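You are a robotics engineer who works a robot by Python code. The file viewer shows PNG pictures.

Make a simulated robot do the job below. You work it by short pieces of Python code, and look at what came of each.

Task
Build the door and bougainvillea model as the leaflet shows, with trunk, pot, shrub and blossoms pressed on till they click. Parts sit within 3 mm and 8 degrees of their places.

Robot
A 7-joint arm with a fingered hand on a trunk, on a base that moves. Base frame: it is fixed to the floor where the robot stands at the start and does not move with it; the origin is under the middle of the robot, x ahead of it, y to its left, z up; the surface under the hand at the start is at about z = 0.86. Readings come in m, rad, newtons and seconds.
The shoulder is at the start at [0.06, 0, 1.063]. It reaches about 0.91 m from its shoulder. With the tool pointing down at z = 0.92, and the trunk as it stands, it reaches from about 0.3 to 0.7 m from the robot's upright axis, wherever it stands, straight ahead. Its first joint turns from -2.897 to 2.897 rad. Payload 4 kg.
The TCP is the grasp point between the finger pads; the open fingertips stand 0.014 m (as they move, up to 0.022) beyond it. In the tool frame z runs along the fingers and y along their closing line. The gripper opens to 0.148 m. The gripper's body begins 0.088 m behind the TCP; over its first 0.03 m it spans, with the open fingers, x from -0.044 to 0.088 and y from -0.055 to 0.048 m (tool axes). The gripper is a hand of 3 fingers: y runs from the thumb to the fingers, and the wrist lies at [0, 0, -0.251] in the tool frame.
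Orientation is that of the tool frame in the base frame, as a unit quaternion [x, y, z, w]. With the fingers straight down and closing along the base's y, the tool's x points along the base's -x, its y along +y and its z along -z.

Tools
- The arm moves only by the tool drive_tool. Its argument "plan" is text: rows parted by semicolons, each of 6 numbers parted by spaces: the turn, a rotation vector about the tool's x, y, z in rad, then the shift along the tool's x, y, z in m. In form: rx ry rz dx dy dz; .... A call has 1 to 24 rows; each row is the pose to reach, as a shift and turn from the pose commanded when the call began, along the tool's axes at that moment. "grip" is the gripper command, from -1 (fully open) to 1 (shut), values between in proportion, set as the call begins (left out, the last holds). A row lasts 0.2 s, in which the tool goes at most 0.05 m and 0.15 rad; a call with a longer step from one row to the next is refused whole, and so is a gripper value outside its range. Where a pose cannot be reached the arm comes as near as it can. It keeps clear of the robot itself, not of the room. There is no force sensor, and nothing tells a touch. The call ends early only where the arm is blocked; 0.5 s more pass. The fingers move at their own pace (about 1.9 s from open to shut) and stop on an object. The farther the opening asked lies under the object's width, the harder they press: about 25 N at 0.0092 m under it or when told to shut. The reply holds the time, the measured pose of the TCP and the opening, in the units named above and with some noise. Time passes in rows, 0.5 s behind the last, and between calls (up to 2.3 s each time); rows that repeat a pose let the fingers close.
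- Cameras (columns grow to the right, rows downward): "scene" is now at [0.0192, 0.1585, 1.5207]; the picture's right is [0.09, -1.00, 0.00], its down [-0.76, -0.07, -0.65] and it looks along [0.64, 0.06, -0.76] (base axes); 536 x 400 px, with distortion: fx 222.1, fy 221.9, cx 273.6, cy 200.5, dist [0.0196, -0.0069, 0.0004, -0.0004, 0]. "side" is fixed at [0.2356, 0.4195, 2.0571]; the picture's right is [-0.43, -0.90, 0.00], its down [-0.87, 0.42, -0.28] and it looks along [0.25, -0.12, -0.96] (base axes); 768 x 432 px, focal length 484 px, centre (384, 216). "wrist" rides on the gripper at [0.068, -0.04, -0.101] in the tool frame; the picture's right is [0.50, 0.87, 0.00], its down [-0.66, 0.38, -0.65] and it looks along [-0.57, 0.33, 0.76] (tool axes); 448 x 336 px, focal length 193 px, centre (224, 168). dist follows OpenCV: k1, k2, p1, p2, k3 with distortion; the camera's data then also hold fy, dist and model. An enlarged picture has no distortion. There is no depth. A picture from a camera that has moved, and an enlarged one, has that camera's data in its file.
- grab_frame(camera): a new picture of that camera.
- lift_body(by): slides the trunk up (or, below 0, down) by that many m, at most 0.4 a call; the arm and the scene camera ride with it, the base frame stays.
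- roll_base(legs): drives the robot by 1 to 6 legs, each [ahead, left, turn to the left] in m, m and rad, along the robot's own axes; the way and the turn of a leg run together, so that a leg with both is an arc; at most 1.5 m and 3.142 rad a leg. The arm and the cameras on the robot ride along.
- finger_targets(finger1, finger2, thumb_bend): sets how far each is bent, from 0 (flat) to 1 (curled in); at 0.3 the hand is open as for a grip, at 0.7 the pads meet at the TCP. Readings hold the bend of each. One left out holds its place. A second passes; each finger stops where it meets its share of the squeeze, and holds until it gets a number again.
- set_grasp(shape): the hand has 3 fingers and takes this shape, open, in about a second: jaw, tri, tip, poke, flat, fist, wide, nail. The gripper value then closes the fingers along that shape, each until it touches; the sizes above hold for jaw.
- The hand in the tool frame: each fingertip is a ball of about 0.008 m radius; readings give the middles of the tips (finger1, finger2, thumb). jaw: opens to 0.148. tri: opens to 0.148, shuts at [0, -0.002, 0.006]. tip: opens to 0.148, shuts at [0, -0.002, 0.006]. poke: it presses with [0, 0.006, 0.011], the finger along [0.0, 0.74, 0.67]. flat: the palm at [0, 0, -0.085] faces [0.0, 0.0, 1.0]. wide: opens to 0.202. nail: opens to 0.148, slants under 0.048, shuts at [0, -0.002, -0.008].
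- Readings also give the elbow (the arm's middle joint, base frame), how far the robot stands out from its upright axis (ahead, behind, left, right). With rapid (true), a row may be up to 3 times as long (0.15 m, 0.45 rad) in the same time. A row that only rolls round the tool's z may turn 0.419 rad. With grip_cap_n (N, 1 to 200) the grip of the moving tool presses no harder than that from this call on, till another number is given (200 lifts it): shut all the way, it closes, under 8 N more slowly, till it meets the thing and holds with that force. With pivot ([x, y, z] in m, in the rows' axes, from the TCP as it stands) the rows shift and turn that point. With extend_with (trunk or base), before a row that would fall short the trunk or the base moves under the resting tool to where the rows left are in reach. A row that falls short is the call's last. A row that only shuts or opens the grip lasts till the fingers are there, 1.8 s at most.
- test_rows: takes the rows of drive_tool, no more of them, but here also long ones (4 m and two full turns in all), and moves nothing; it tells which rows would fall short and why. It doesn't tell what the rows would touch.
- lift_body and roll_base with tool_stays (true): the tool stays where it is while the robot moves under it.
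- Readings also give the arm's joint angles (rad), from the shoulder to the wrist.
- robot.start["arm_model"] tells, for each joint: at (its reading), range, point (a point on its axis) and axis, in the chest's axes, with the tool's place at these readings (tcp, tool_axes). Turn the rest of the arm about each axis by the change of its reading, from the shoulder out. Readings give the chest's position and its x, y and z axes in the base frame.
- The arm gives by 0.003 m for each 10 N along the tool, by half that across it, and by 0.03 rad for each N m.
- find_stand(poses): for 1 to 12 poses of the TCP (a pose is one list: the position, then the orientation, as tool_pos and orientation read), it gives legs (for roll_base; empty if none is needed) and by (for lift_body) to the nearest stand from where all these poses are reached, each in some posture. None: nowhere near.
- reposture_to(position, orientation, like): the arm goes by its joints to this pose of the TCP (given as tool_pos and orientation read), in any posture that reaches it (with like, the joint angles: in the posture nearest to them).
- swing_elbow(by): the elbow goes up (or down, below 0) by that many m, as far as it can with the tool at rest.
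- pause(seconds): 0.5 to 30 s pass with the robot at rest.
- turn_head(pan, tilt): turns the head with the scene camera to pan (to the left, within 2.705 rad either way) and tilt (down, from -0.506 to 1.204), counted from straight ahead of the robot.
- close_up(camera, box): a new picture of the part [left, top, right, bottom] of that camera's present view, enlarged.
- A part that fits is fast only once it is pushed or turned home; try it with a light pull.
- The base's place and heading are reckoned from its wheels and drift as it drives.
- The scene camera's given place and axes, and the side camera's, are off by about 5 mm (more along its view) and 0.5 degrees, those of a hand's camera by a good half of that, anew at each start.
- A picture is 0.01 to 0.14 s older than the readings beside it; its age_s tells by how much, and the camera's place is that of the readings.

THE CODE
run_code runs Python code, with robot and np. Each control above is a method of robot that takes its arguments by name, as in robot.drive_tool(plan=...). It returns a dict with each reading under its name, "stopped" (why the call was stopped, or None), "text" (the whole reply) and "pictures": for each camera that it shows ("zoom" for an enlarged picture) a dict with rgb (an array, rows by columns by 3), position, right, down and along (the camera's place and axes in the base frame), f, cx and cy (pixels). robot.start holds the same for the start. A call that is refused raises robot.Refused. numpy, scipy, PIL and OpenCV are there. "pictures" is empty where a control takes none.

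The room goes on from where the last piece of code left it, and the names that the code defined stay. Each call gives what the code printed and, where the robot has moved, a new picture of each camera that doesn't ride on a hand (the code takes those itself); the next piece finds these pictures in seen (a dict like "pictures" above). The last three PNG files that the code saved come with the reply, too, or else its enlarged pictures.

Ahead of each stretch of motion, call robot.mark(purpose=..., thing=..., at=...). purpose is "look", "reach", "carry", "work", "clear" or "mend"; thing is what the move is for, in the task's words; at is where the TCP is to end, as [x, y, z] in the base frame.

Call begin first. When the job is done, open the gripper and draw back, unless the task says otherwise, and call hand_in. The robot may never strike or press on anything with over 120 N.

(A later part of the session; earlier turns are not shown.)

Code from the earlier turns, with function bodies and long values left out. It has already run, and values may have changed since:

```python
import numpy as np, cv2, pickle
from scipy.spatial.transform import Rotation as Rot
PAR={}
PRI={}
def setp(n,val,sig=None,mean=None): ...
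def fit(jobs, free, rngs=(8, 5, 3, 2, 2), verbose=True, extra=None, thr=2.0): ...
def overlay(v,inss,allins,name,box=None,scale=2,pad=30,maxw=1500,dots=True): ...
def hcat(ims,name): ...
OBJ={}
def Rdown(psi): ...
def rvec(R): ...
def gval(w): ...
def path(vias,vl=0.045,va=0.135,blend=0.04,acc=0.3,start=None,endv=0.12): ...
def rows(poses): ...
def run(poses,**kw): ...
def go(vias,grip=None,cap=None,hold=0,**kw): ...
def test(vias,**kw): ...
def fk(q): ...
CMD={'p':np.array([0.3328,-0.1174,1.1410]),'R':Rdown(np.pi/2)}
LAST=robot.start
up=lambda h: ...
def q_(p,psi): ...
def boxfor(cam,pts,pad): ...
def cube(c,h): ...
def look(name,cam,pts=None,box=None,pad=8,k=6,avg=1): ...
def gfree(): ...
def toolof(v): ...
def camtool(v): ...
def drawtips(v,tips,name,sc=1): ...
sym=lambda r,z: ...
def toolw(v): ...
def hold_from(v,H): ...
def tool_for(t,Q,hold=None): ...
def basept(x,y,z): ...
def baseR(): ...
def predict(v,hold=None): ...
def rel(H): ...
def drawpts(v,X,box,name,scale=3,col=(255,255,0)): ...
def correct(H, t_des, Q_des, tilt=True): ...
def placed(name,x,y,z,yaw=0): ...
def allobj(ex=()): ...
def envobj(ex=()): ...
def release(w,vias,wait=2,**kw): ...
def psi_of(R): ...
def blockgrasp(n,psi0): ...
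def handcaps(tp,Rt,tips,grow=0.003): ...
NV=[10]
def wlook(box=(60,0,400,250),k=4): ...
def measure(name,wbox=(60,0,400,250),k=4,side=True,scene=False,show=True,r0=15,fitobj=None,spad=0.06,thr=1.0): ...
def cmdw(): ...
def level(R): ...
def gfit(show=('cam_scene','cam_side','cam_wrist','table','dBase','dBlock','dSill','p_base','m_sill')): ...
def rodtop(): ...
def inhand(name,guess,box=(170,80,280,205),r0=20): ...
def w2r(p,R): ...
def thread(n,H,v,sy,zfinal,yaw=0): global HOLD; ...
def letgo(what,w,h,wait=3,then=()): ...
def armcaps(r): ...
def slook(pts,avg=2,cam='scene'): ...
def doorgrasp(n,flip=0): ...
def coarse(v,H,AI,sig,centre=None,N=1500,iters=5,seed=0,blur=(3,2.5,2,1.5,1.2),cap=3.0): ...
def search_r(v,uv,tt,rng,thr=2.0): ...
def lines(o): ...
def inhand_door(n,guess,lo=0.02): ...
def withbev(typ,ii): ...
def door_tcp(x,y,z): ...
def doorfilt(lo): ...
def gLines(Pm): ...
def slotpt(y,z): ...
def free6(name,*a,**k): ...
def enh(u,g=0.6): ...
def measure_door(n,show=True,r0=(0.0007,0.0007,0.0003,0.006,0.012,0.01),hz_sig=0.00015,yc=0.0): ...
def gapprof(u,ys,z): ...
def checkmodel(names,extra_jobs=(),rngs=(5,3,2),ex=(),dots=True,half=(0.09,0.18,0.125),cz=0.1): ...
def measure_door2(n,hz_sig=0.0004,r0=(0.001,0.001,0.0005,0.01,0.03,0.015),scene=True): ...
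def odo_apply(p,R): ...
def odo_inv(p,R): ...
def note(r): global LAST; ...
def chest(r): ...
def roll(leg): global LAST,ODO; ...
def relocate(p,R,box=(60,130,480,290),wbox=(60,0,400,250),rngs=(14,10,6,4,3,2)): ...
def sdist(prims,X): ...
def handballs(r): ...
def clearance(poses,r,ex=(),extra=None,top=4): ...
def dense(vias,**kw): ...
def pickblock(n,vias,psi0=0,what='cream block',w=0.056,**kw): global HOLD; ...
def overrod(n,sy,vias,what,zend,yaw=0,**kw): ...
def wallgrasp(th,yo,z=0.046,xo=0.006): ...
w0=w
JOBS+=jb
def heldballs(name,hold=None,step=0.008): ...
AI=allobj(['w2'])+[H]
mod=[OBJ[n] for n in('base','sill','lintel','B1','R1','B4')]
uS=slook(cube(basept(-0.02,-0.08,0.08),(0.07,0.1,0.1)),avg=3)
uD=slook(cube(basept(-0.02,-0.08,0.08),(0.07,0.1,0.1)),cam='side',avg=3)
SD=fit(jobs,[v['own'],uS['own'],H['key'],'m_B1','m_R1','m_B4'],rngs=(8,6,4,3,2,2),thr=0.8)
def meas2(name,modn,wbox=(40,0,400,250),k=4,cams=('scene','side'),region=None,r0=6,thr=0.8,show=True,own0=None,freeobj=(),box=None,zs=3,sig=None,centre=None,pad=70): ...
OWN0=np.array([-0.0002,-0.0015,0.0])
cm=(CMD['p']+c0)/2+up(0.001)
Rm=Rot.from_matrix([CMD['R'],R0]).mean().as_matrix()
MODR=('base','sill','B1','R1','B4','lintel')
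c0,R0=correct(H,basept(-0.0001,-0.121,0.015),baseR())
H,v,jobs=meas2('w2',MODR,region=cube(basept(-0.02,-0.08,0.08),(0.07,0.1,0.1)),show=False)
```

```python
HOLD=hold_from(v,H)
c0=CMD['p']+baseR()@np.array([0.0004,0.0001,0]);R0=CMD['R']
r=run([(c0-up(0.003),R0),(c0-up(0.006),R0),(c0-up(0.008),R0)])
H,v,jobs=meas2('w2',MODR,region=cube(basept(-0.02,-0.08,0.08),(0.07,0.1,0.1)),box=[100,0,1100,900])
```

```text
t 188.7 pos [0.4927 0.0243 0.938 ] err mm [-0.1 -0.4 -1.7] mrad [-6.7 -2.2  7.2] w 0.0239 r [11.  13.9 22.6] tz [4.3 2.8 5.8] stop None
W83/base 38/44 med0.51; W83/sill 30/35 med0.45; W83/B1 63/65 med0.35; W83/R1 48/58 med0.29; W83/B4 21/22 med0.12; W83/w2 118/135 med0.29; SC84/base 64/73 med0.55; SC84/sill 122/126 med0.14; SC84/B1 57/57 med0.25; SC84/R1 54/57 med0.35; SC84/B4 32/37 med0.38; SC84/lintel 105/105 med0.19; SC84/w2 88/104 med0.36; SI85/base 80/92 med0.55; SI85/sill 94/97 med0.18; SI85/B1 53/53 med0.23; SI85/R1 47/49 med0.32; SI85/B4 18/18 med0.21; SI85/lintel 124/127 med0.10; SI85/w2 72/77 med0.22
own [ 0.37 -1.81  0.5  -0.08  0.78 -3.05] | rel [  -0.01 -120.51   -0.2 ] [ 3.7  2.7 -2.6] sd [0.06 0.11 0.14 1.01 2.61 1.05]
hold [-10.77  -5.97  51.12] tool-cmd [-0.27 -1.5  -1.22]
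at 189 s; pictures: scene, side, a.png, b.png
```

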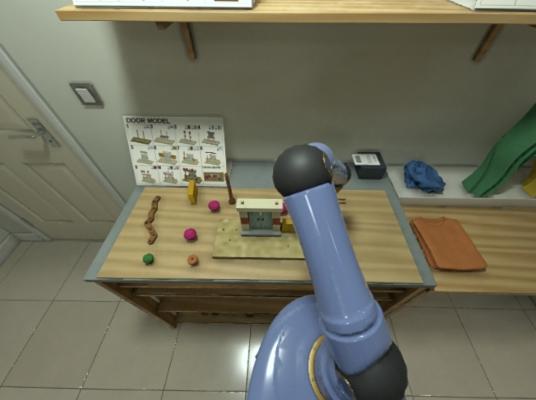

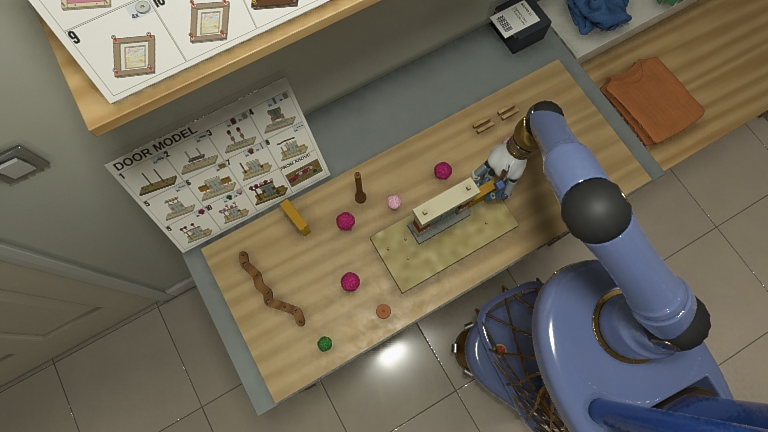

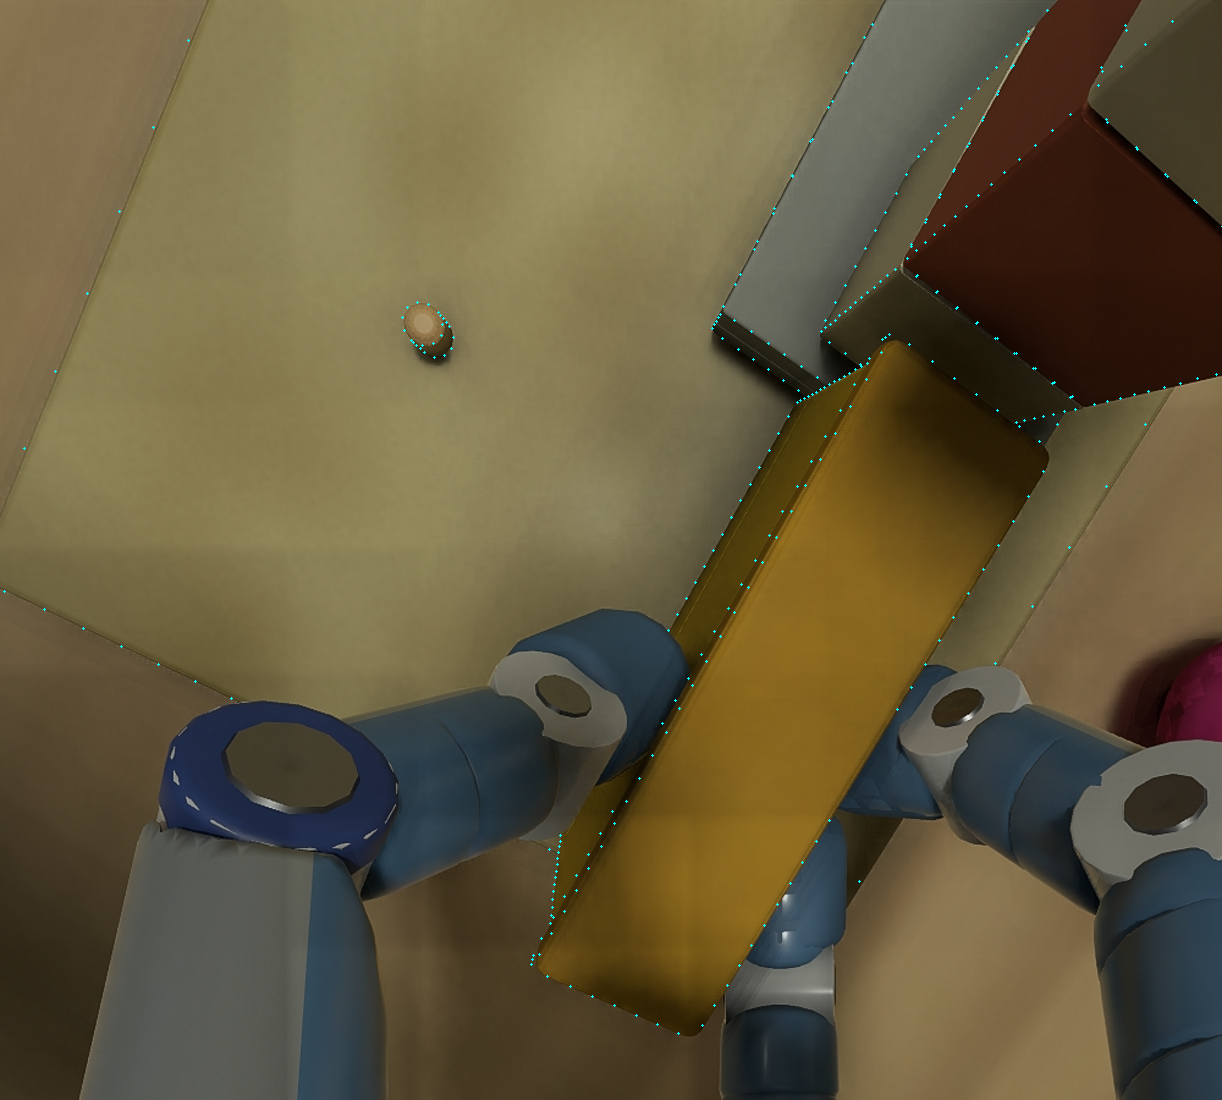

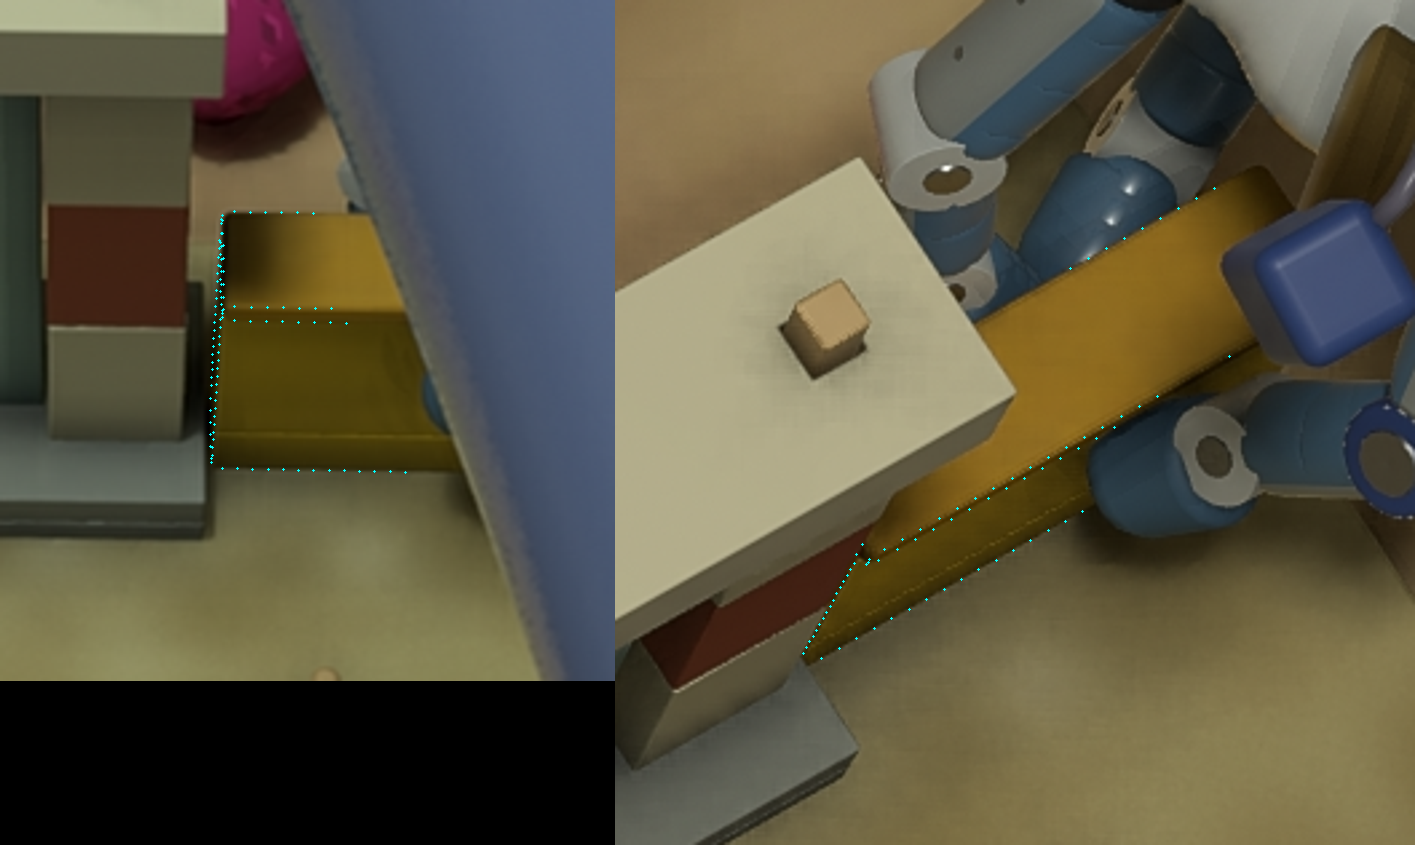

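```python
placed('w2',0,-0.1207,0)
JOBS+= [(x,[o for o in ins if o is not H]+[OBJ['w2']],allobj()) for x,ins,_ in jobs]
c=CMD['p'].copy();R=CMD['R'].copy();B=baseR()
p1=c+B@np.array([0,-0.012,0.055]);p2=np.array([0.47,-0.02,1.125]);R2=Rdown(0.9)
vias=[(p1,R),(p2,R2)]
clearance(dense(vias),0.048);test(vias)
print(LAST['robot x, y, heading'],LAST['stands out'],LAST['elbow'])
# hand path while the base rolls
clearance([(p2+np.array([-0.026,0.335,0])*s,R2) for s in np.linspace(0,1,40)],0.048)
```

```text
clearance mm: [(10.5, 'w2', 0), (16.5, 'R1', 0), (18.1, 'lintel', 10), (18.8, 'B1', 0)]
every row is in reach
fingertips at the last pose, as now bent (base frame): [[0.471, -0.01, 1.12], [0.486, -0.024, 1.121], [0.458, -0.04, 1.118]]
[0.0091, -0.0905, -0.005] [0.566, 0.291, 0.335, 0.299] [0.2938, 0.0424, 1.3669]
clearance mm: [(52.2, 'base', 28), (57.0, 'lintel', 30), (77.7, 'B4', 16), (78.1, 'B3', 29)]
at 189 s; pictures: scene, side
```

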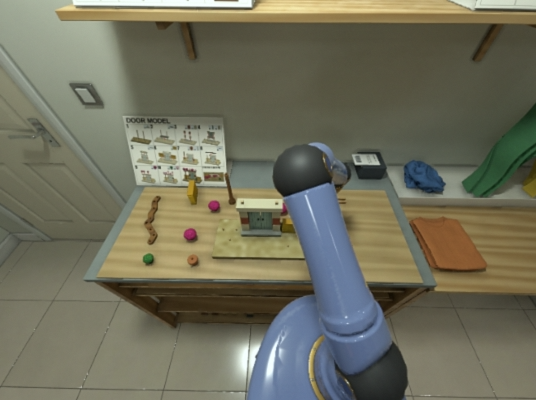

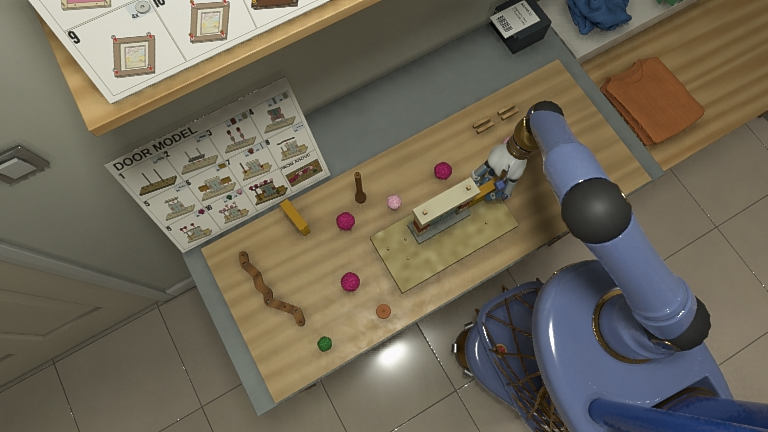

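```python
p1=c+B@np.array([0,-0.015,0.06]);p2=np.array([0.485,0.005,1.125]);R2=Rdown(0.8)
vias=[(p1,R),(p2,R2)]
clearance(dense(vias),0.048)
robot.mark(purpose='clear',thing='right yellow wall',at=[float(x) for x in p2])
r=run([(c,R)]*3+path(vias,endv=0.5),grip=gval(0.085))
NV[0]+=1
uS=look('SC%d'%NV[0],'scene',box=[130,160,345,275],avg=2);uS['own']='own_'+uS['name'];uS['pivot']=uS['C'];setp(uS['own'],np.zeros(6),[0.0005]*3+[0.001]*3)
uD=look('SI%d'%NV[0],'side',box=[225,120,540,365],avg=2)
AI=allobj()
fit([(uS,envobj(),AI)],[uS['own']],rngs=(4,3,2),verbose=False);print(PAR[uS['own']]*1e3)
overlay(uS,AI,AI,'a.png',scale=1.4,maxw=1900);overlay(uD,AI,AI,'b.png',scale=1,maxw=1900)
```

```text
clearance mm: [(10.4, 'w2', 0), (14.5, 'lintel', 13), (16.7, 'R1', 0), (18.9, 'B1', 0)]
t 193.1 pos [0.4848 0.0069 1.1249] err mm [-0.2  1.9 -0.1] mrad [-6.  -4.1 -1.7] w 0.0848 r [50.7 49.  51.4] tz [6.5 6.1 6.1] stop None
[-0.0421 -0.1957  0.0451 -0.2773 -0.3214 -0.3842]
at 193 s; pictures: scene, side, a.png, b.png
```

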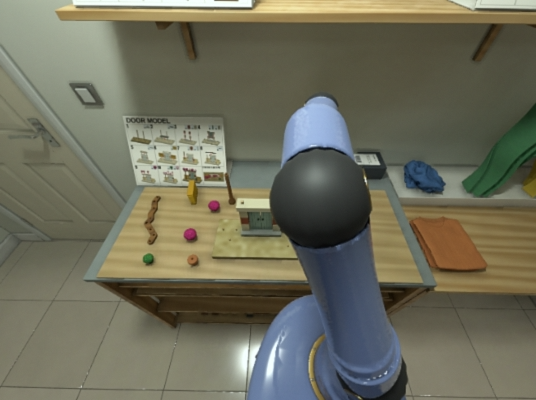

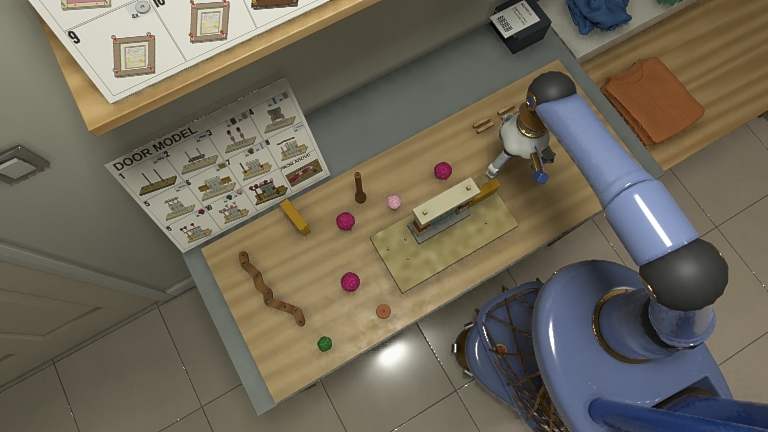

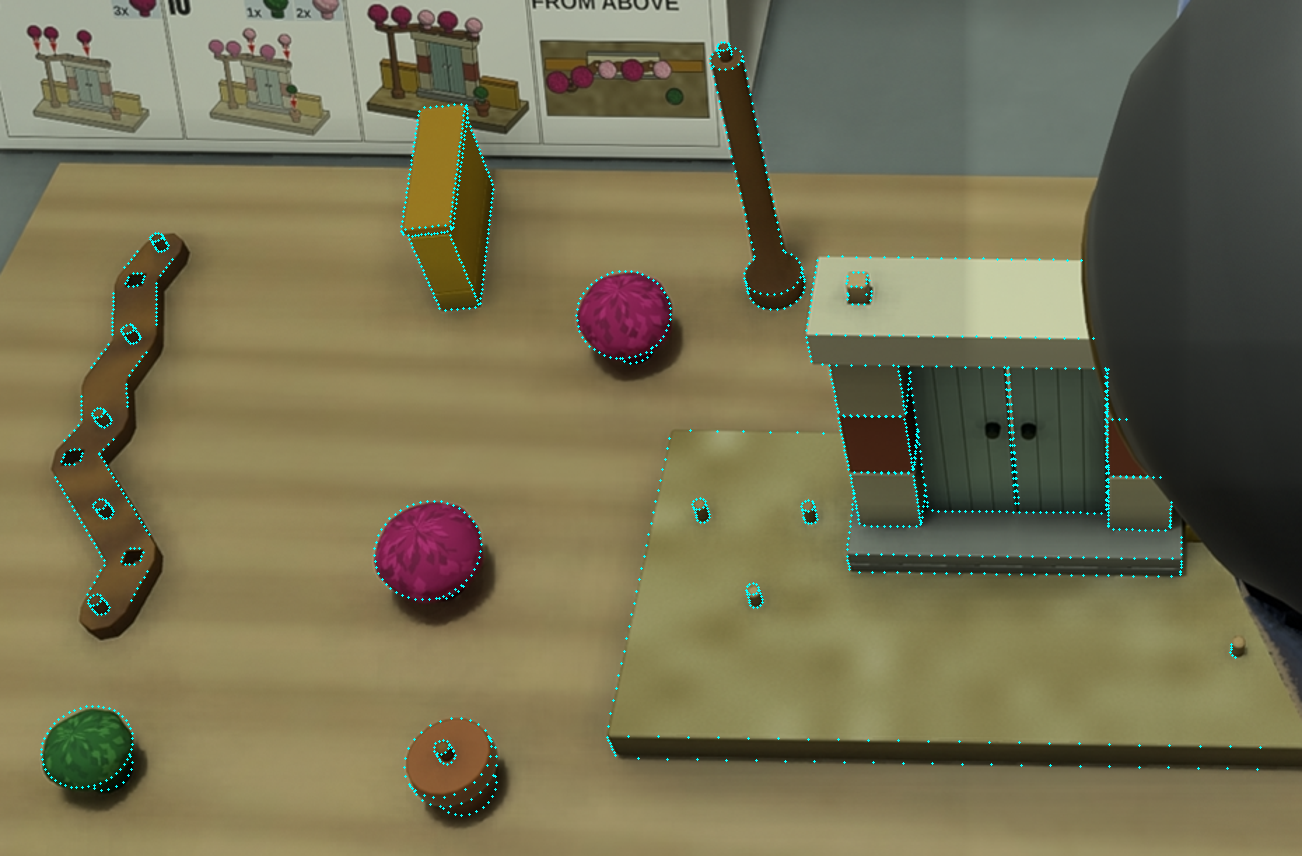

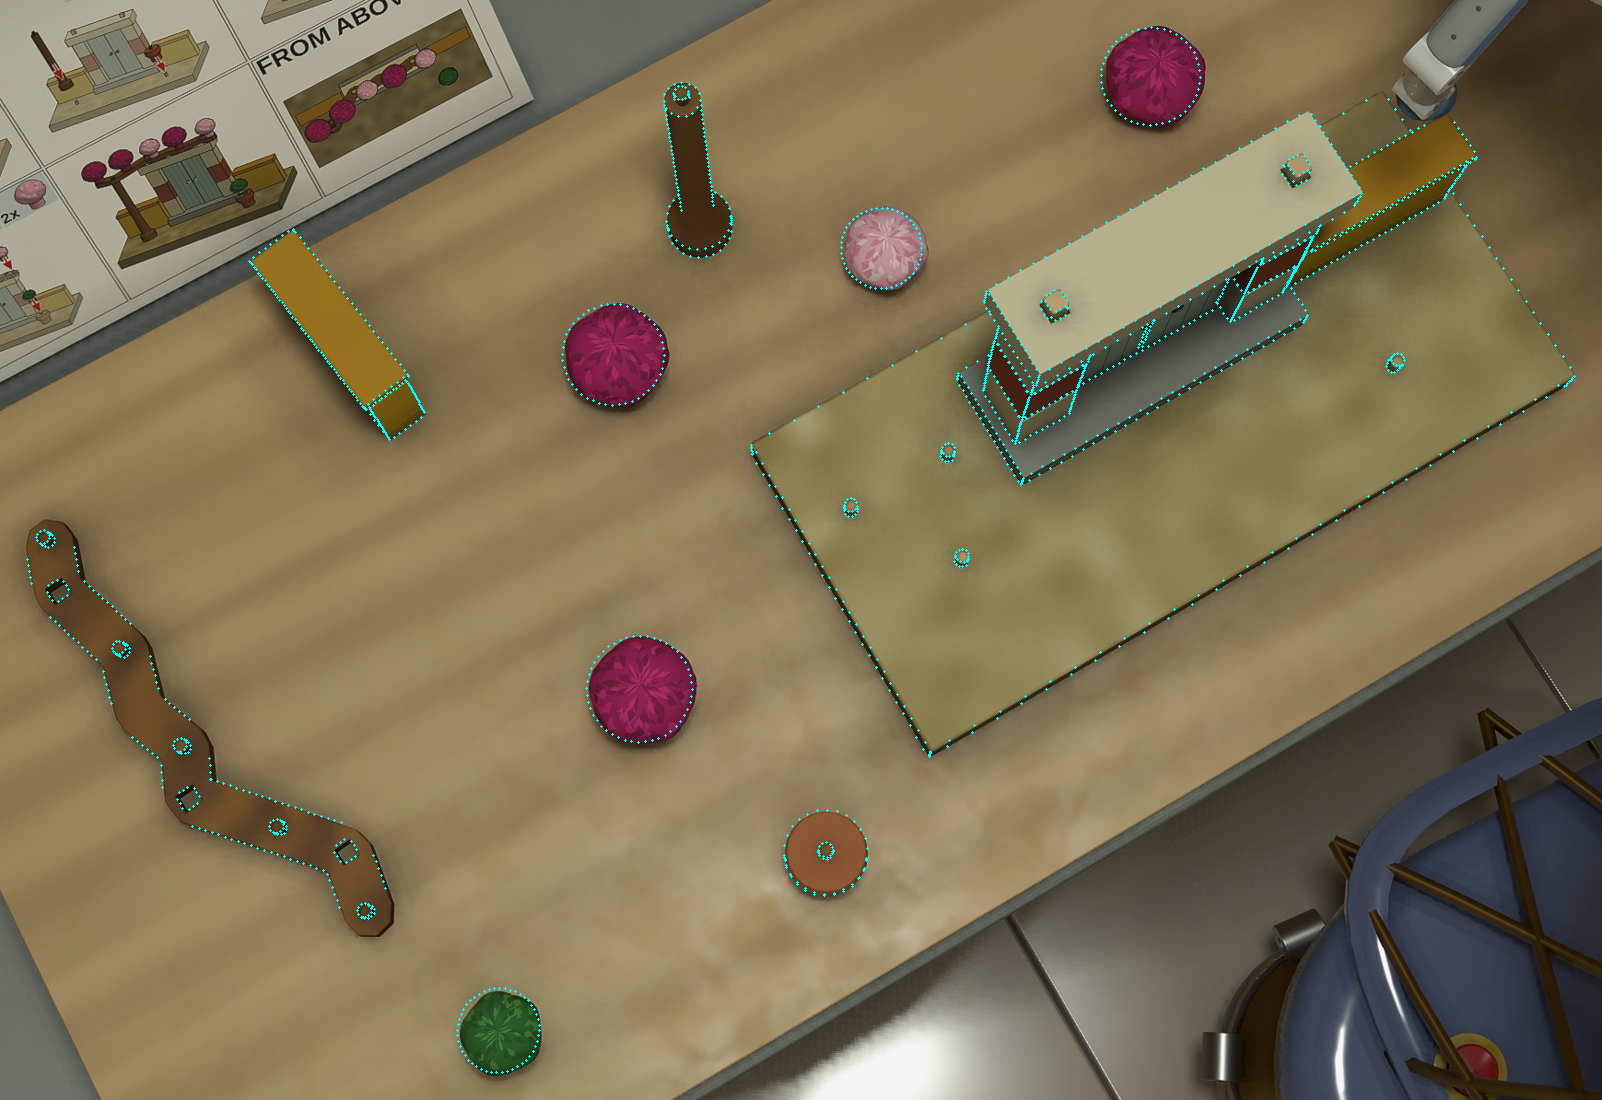

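```python
JOBS+=[(uS,envobj(),allobj()),(uD,envobj(),allobj())]
LASTS=(uS,uD)
robot.mark(purpose='reach',thing='left yellow wall',at=[0.46,0.335,1.125])
pr_,Rr_=roll([-0.026,0.33,0])
u,w=relocate(pr_,Rr_,box=(120,130,480,300))
```

```text
t: 196.3
tool_pos: [0.4621, 0.3333, 1.124]
orientation: [0.378, 0.926, -0.003, 0.004]
width: 0.0848
shape: jaw
bend: [0.47, 0.47, 0.47]
fingertips: [[0.0442, 0.0248, 0.0065], [-0.0427, 0.0241, 0.0061], [-0.0002, -0.0514, 0.0061]]
joint angles: [-1.096, 0.44, -1.126, 1.733, 0.414, 1.23, -0.93]
elbow: [0.1447, 0.3657, 1.4495]
trunk travel left (down, up): [-0.586, 0.004]
robot x, y, heading: [-0.0188, 0.24, -0.004]
stands out: [0.556, 0.301, 0.335, 0.305]
chest position: [-0.0181, 0.239, 1.1509]
chest axes: [[1.0, -0.0034, -0.0001], [0.0034, 1.0, 0.0], [0.0001, 0.0, 1.0]]
head pan, tilt: [0.094, 0.866]
SC87/base 50/60 med0.69; SC87/lintel 44/44 med0.03; SC87/R1 7/7 med0.36; SC87/B4 14/14 med0.08; SC87/w1 122/135 med0.52; SC87/w2 112/117 med0.31; SC87/pot 57/68 med0.30; SC87/vine 258/274 med0.17; W88/base 135/146 med0.39; W88/sill 129/130 med0.14; W88/lintel 4/7 med0.46; W88/B1 51/52 med0.24; W88/R1 34/35 med0.34; W88/B2 65/67 med0.23; W88/R2 30/41 med0.25; W88/d1 10/10 med0.19; W88/d2 22/24 med0.17; W88/w1 34/37 med0.50; W88/w2 29/30 med0.57; W88/trunk 73/83 med0.14; W88/vine 102/103 med0.12
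odo3 [-3.0431  3.5147  4.4873] [0.542  0.5539 0.8289] [ 0.0376  0.1323  0.2439 -0.691  -0.1179  0.1313] [ 0.2171  0.0654  0.0577 -0.0629 -1.43    0.278 ]
tool-cmd [ 1.2708  0.1843 -1.4117] [-7.612  -6.4304 -1.0266]
t 196.3 pos [0.4582 0.3367 1.124 ] err mm [ 1.7  0.9 -1. ] mrad [-8.6 -5.2 -0.5] w 0.0848 r [50.7 49.  51.4] tz [6.5 6.1 6.1] stop None
at 196 s; pictures: scene, side, a.png
```

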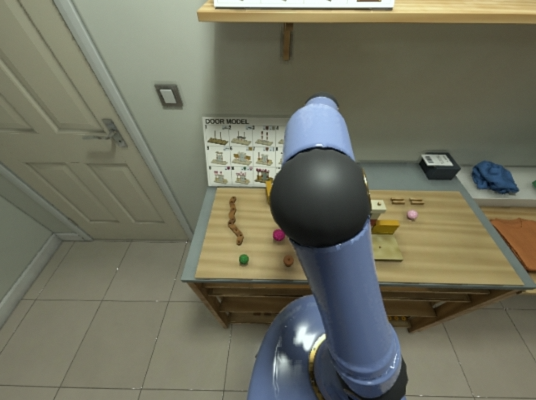

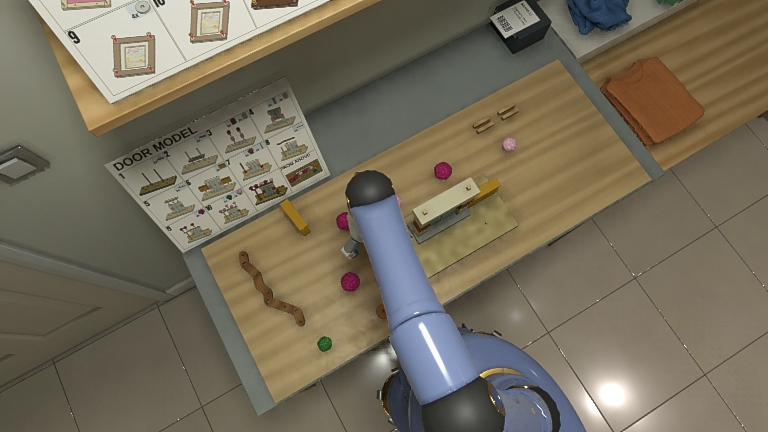

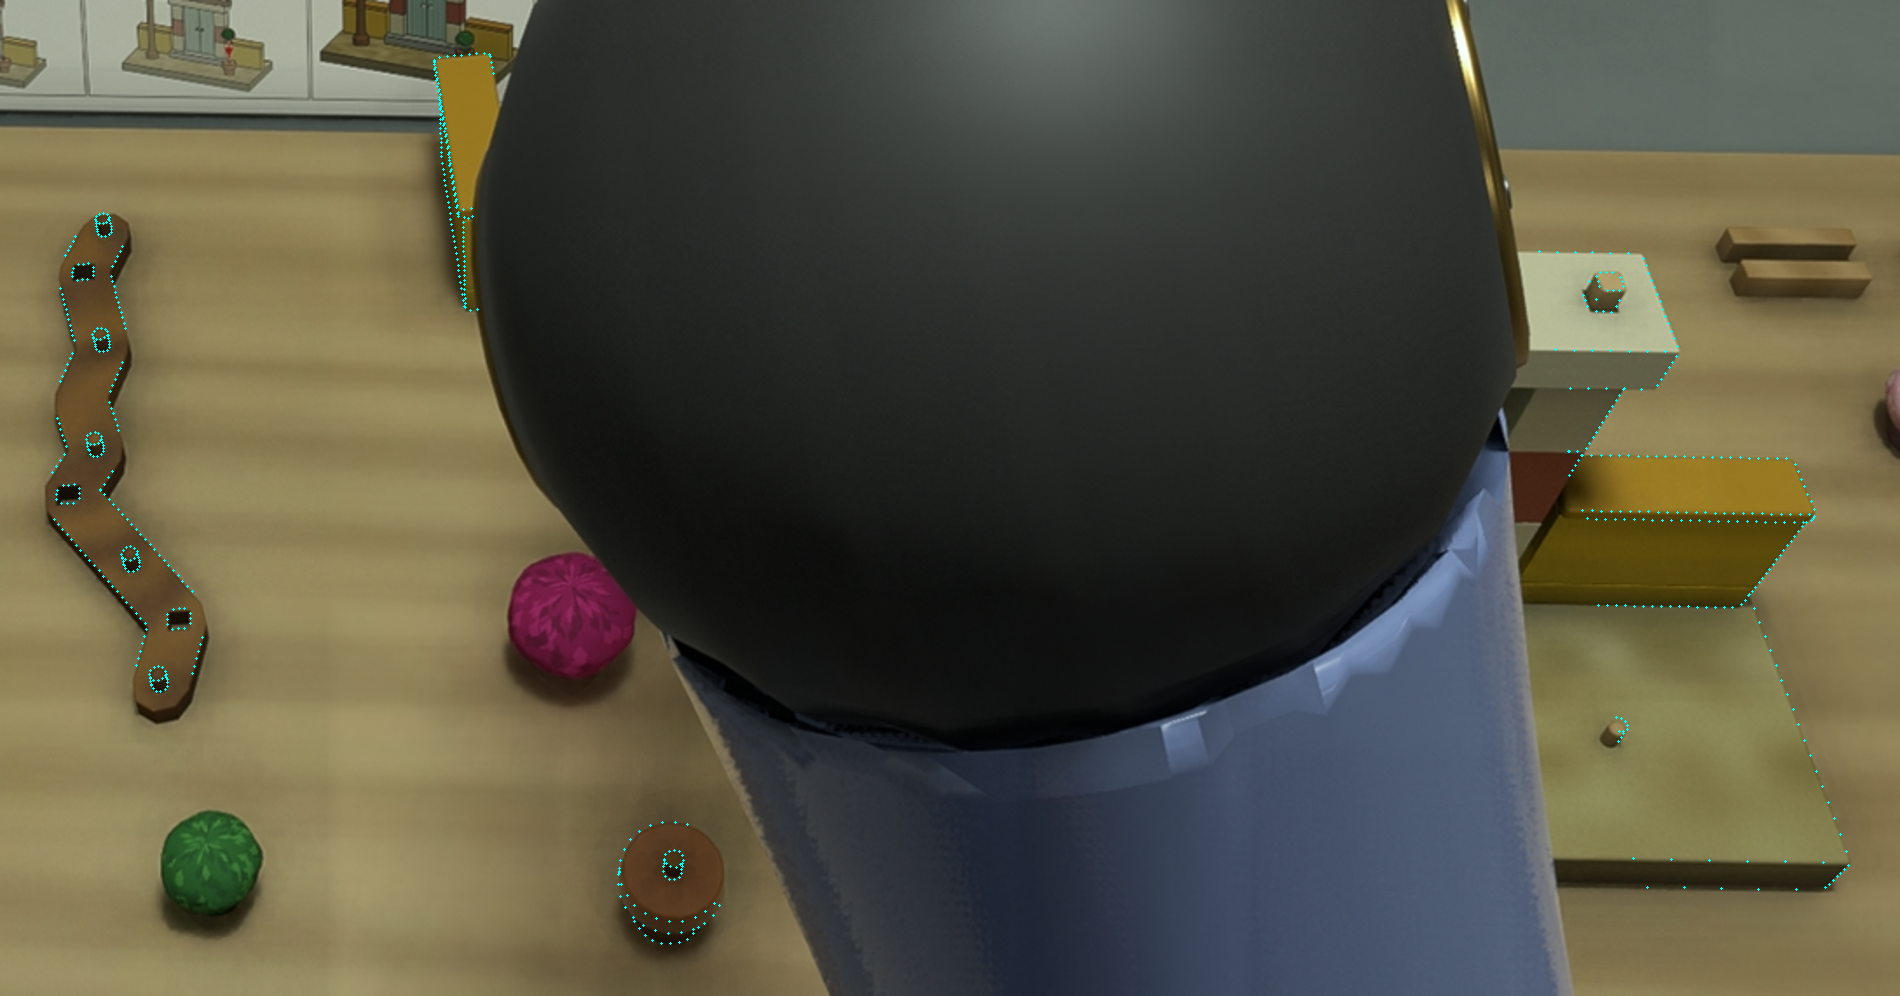

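```python
JOBS+=[(u,envobj(),allobj()),(w,envobj(),allobj())]
PAR['p_w1'][2]+=np.pi;PRI['p_w1'][0][2]+=np.pi
B=baseR()
for th in (0,-10,-15,-20):
    for yo in (0.004,0.010,0.016):
        g,R=wallgrasp(np.radians(th),yo,z=0.048)
        p=basept(0,0.121,0)+B@g
        print(th,yo,end=' ')
        a=clearance([(p,B@R)],0.02,ex=['w1'],top=2)
        print('    open',end=' ');a=clearance([(p,B@R),(p+up(0.02),B@R),(p+up(0.04),B@R)],0.045,ex=['w1'],top=2)
```

```text
0 0.004 clearance mm: [(2.6, 'lintel', 0), (9.1, 'R2', 0)]
    open clearance mm: [(1.7, 'lintel', 2), (9.2, 'B3', 0)]
0 0.01 clearance mm: [(8.1, 'lintel', 0), (13.4, 'R2', 0)]
    open clearance mm: [(4.7, 'lintel', 2), (12.0, 'R2', 0)]
0 0.016 clearance mm: [(13.8, 'lintel', 0), (18.3, 'R2', 0)]
    open clearance mm: [(8.1, 'lintel', 2), (14.8, 'R2', 0)]
-10 0.004 clearance mm: [(14.9, 'R2', 0), (16.7, 'B3', 0)]
    open clearance mm: [(6.7, 'lintel', 2), (11.7, 'R2', 1)]
-10 0.01 clearance mm: [(19.9, 'R2', 0), (21.8, 'B3', 0)]
    open clearance mm: [(9.7, 'lintel', 2), (16.2, 'R2', 0)]
-10 0.016 clearance mm: [(23.6, 'base', 0), (25.3, 'R2', 0)]
    open clearance mm: [(13.2, 'lintel', 2), (19.7, 'R2', 0)]
-15 0.004 clearance mm: [(18.5, 'R2', 0), (19.7, 'B3', 0)]
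    open clearance mm: [(8.7, 'lintel', 2), (12.3, 'B2', 0)]
-15 0.01 clearance mm: [(21.5, 'base', 0), (23.7, 'R2', 0)]
    open clearance mm: [(11.9, 'lintel', 2), (17.2, 'R2', 1)]
-15 0.016 clearance mm: [(22.2, 'base', 0), (29.2, 'R2', 0)]
    open clearance mm: [(16.0, 'lintel', 2), (22.4, 'R2', 1)]
-20 0.004 clearance mm: [(20.5, 'base', 0), (22.4, 'R2', 0)]
    open clearance mm: [(11.3, 'lintel', 2), (13.1, 'B2', 0)]
-20 0.01 clearance mm: [(20.2, 'base', 0), (27.9, 'R2', 0)]
    open clearance mm: [(15.3, 'lintel', 2), (18.0, 'R2', 1)]
-20 0.016 clearance mm: [(20.8, 'base', 0), (33.4, 'R2', 0)]
    open clearance mm: [(20.0, 'lintel', 2), (20.9, 'base', 0)]
at 196 s; pictures: none, as the robot has not moved
```

```python
g,Rg=wallgrasp(np.radians(-14),0.008,z=0.048)
t,Q=OBJ['w1']['pose'](PAR)
pg,RG=t+Q@g,Q@Rg
c=CMD['p'].copy();R=CMD['R']
vias=[(pg+np.array([-0.02,-0.01,0.10]),RG),(pg+up(0.05),RG),(pg+up(0.0015),RG)]
clearance(dense(vias),0.051,ex=['w1'])
clearance(dense(vias),0.051,ex=[n for n in OBJ if n!='w1'])
pp=basept(0,0.121,0)+B@g
test(vias+[(pg+up(0.1),RG),(pp+up(0.04),B@Rg),(pp,B@Rg)])
print(pg,len(path(vias)))
Bs=handballs(0.051);print('max x of hand',(pg+Bs[:,:3]@RG.T+Bs[:,3:]*[1,0,0])[:,0].max())
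```

```text
clearance mm: [(48.4, 'M1', 40), (77.3, 'trunk', 25), (89.2, 'lintel', 2), (99.2, 'base', 2)]
clearance mm: [(9.6, 'w1', 39)]
every row is in reach
fingertips at the last pose, as now bent (base frame): [[0.498, 0.324, 0.92], [0.504, 0.24, 0.942], [0.425, 0.276, 0.931]]
[0.6219 0.4762 0.916 ] 14
max x of hand 0.6707695226400746
at 196 s; pictures: scene, side
```

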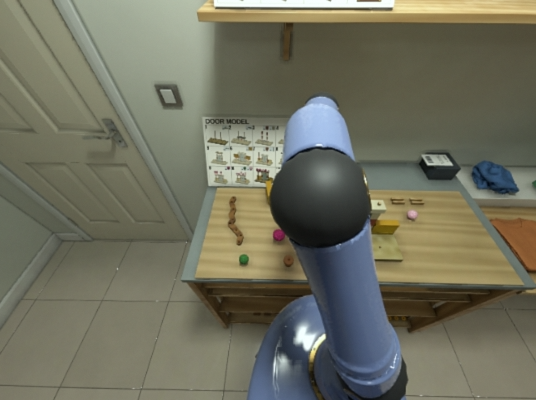

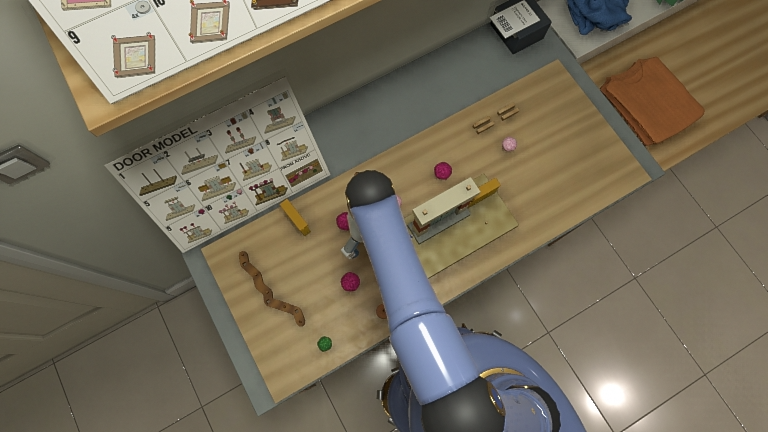

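```python
robot.mark(purpose='reach',thing='left yellow wall',at=[float(x) for x in pg])
r=go(vias)
w=wlook((100,20,340,240));AI=allobj();o=OBJ['w1']
PRI[w['own']][1][:]=[0.002]*3+[0.003]*3
SD=fit([(w,[o],AI)],[w['own']],rngs=(16,12,8,4,2),thr=0.8)
HOLD=hold_from(w,o)
print(PAR[w['own']]*1e3,'in tool',HOLD[0]*1e3,'want',Rg.T@(-g)*1e3,'rot',rvec(HOLD[1]@Rg)*1e3)
overlay(w,[o],AI,'a.png',box=[0,0,w['rgb'].shape[1],w['rgb'].shape[0]],scale=1.1)
```

```text
t 199.6 pos [0.6247 0.4748 0.9154] err mm [ 2.9 -1.4 -2.1] mrad [-6.7 -4.7 -0.4] w 0.0848 r [50.7 49.  51.4] tz [6.5 6.1 6.1] stop None
W89/w1 156/202 med0.23
[-0.3827 -0.9657  1.0239  0.3447  1.5682  2.8262] in tool [ 3.3402 -3.8267 49.6437] want [ 2.8822 -6.     50.6284] rot [-5.6022  2.7089  4.043 ]
at 200 s; pictures: scene, side, a.png
```

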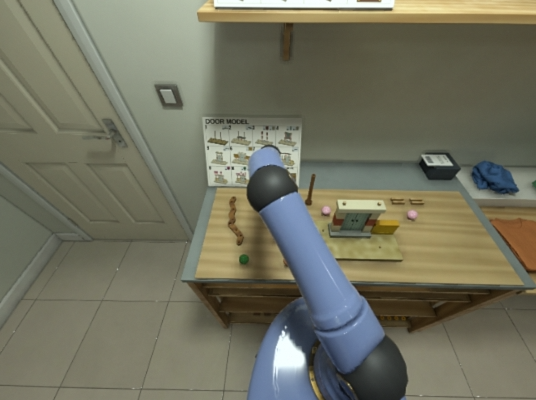

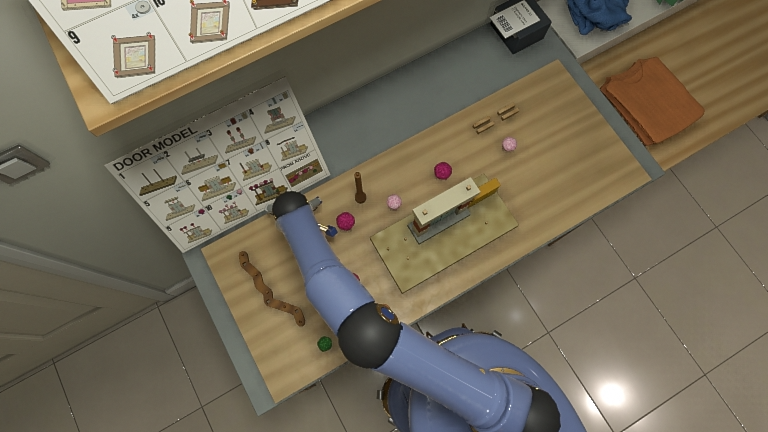

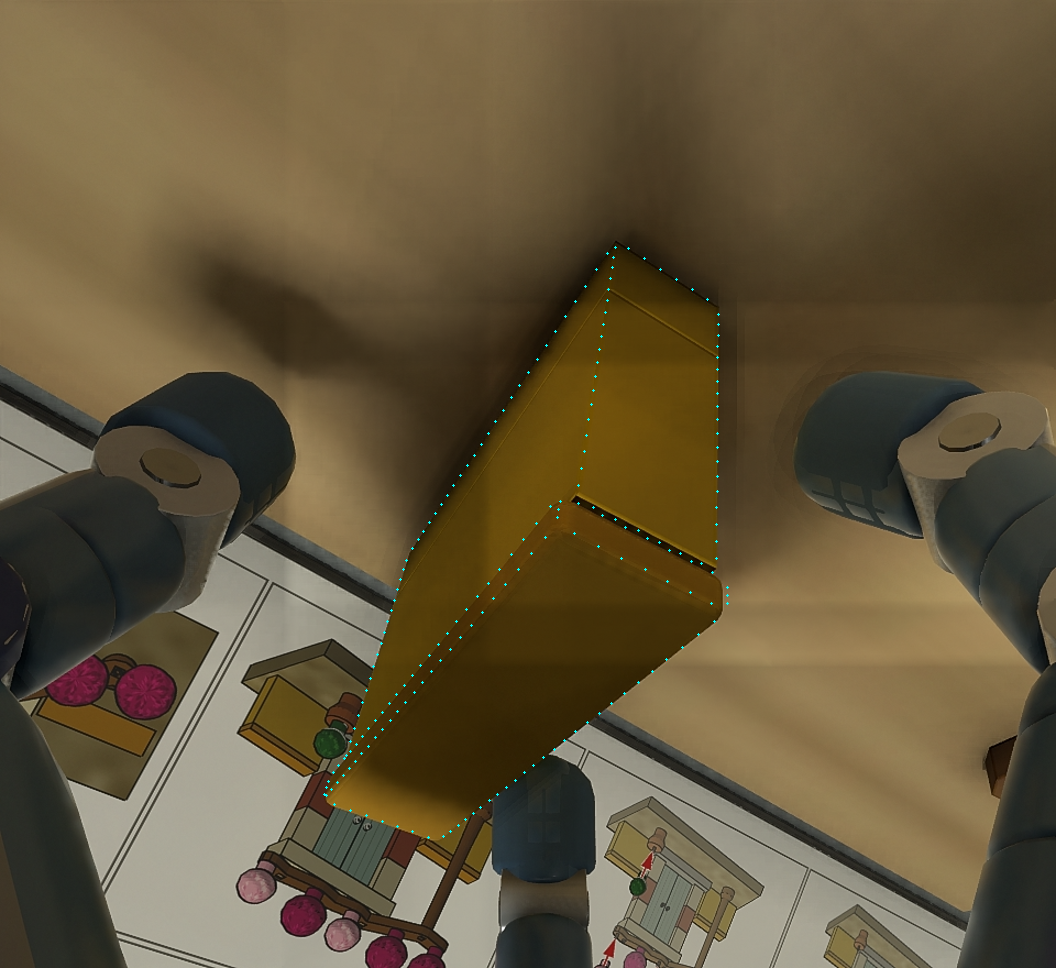

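```python
w1v=w
PRI['bev'][1][7]=0.001
jb=[(w0,[OBJ['w1']],AI)][:0]+[(w,[o],AI)]
c=CMD['p']+CMD['R']@np.array([0,0.002,0]);R=CMD['R']
r=run([(c,R)]*9,grip=1,grip_cap_n=12)
HOLD,v,H=inhand('w1',o['pose'](PAR),box=(130,50,310,230),r0=10)
print(PAR[H['key']]*1e3)
ww=dict(v);ww['rgb']=enh(v,0.8);overlay(ww,[H],allobj(['w1'])+[H],'a.png',scale=1.5,pad=120)
```

```text
t 201.9 pos [0.6218 0.4769 0.9161] err mm [ 0.4 -1.3 -1.4] mrad [-4.7 -4.4 -0.2] w 0.0233 r [19.6 21.5 23.1] tz [6.9 6.8 7.1] stop None
W90/w1 159/181 med0.31
hold [ 3.16 -5.99 50.53] tilt [1798.6    2.4    0.8]
[ 632.2049  472.7787  866.1971 1798.6208    2.3747    0.8374]
at 202 s; pictures: scene, side, a.png
```

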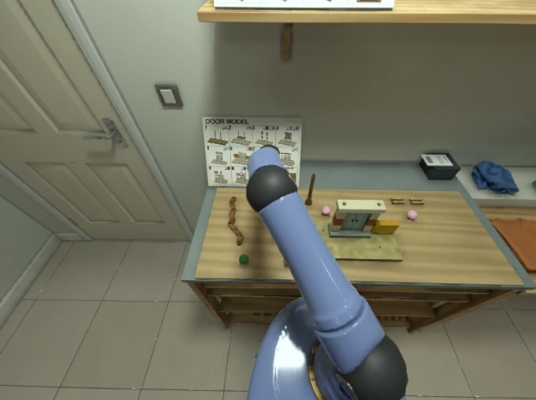

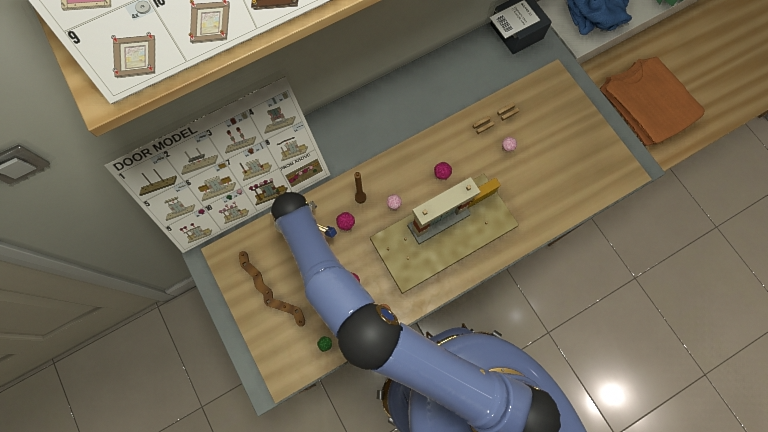

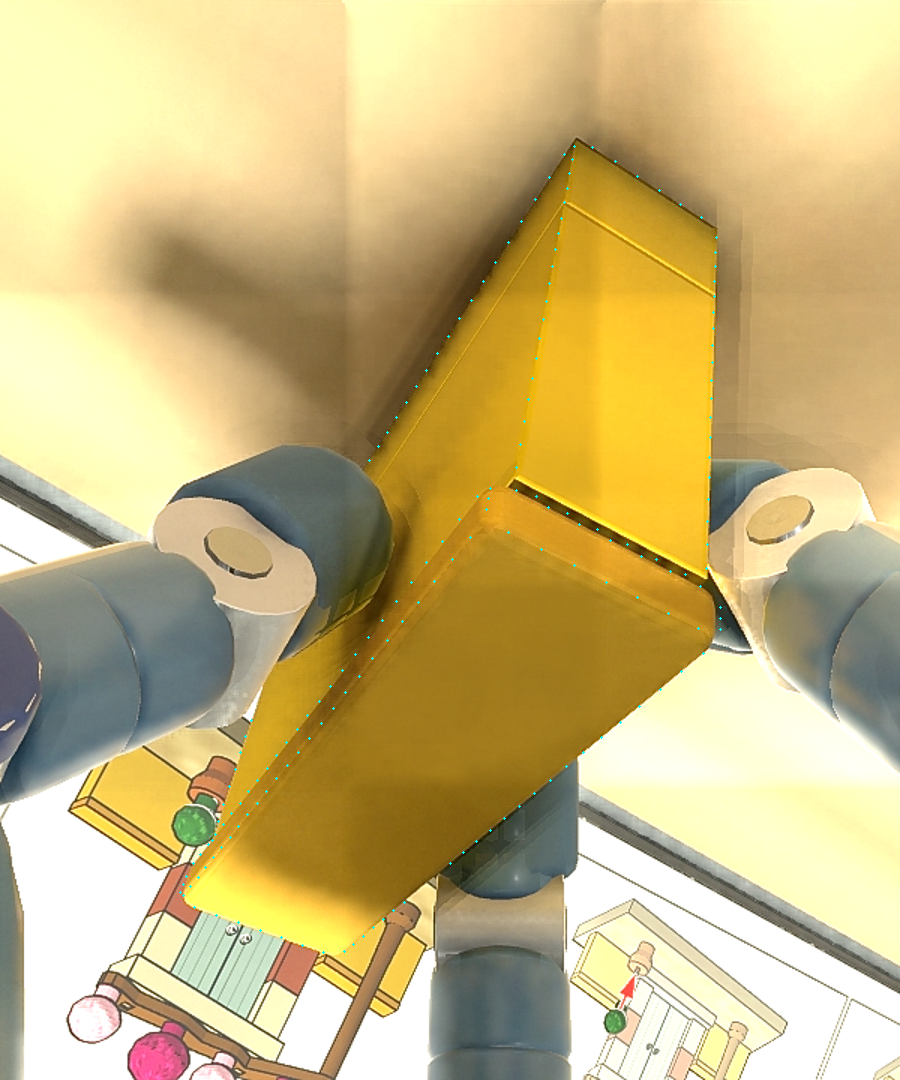

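```python
B=baseR();c=CMD['p'].copy();R=CMD['R'].copy()
ph,Rh=tool_for(basept(0,0.124,0.019),B);ph=ph+up(0.0015)
Rm=Rot.from_matrix([R,Rh]).mean().as_matrix()
vias=[(c+np.array([-0.01,0,0.075]),R),(np.array([0.52,0.42,1.0]),Rm),(ph+B@np.array([0,0.035,0.04]),Rh),(ph,Rh)]
out=clearance(dense(vias),0.023,ex=['w1'],extra=heldballs('w1'),top=8)
assert min(a for a,b,_ in out if b in('M1','M2','trunk','K1','pot'))>15
robot.mark(purpose='carry',thing='left yellow wall',at=[float(x) for x in ph-up(0.019)])
r=run([(c,R),(c+up(0.002),R)]+path(vias,start=(c+up(0.002),R)))
MODL=('base','sill','B2','R2','B3','lintel','w2','d1','d2')
OWN0=np.zeros(3)
H,v,jobs=meas2('w1',MODL,region=cube(basept(-0.02,0.08,0.08),(0.07,0.1,0.1)),sig=[0.003,0.003,0.002,0.04,0.04,0.04],centre=[0,0,0.045])
```

```text
clearance mm: [(7.6, 'sill', 50), (9.6, 'base', 50), (10.3, 'R2', 50), (10.6, 'B2', 50), (19.6, 'B3', 49), (24.6, 'lintel', 50), (36.6, 'M1', 24), (40.6, 'd1', 50)]
t 206.8 pos [0.4737 0.2865 0.9574] err mm [ 3.  -0.7 -0.8] mrad [-4.5 -8.   1. ] w 0.0232 r [10.6 10.9 23.5] tz [3.5 4.5 6.5] stop None
W91/base 51/91 med0.55; W91/sill 6/8 med0.83; W91/B2 10/18 med1.12; W91/R2 54/59 med0.59; W91/B3 18/19 med0.26; W91/w1 137/177 med0.38; SC92/base 132/155 med0.61; SC92/sill 116/117 med0.15; SC92/B2 64/66 med0.23; SC92/R2 77/78 med0.30; SC92/B3 51/52 med0.16; SC92/lintel 129/129 med0.15; SC92/w2 63/66 med0.23; SC92/d1 21/21 med0.27; SC92/d2 41/42 med0.29; SC92/w1 155/166 med0.26; SI93/base 92/97 med0.45; SI93/sill 114/117 med0.17; SI93/B2 63/66 med0.27; SI93/R2 77/78 med0.32; SI93/B3 34/35 med0.12; SI93/lintel 145/149 med0.12; SI93/w2 54/62 med0.64; SI93/d1 7/8 med0.12; SI93/d2 16/17 med0.19; SI93/w1 44/59 med0.20
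own [ 0.18 -0.57 -0.65 -1.16  1.33  0.43] | rel [  1.67 126.19  19.1 ] [ 78.  -54.8 -17.4] sd [0.07 0.1  0.11 1.22 1.78 1.15]
hold [ 6.19 -7.04 49.17] tool-cmd [ 2.5  -0.47 -2.  ]
at 207 s; pictures: scene, side, a.png, b.png
```

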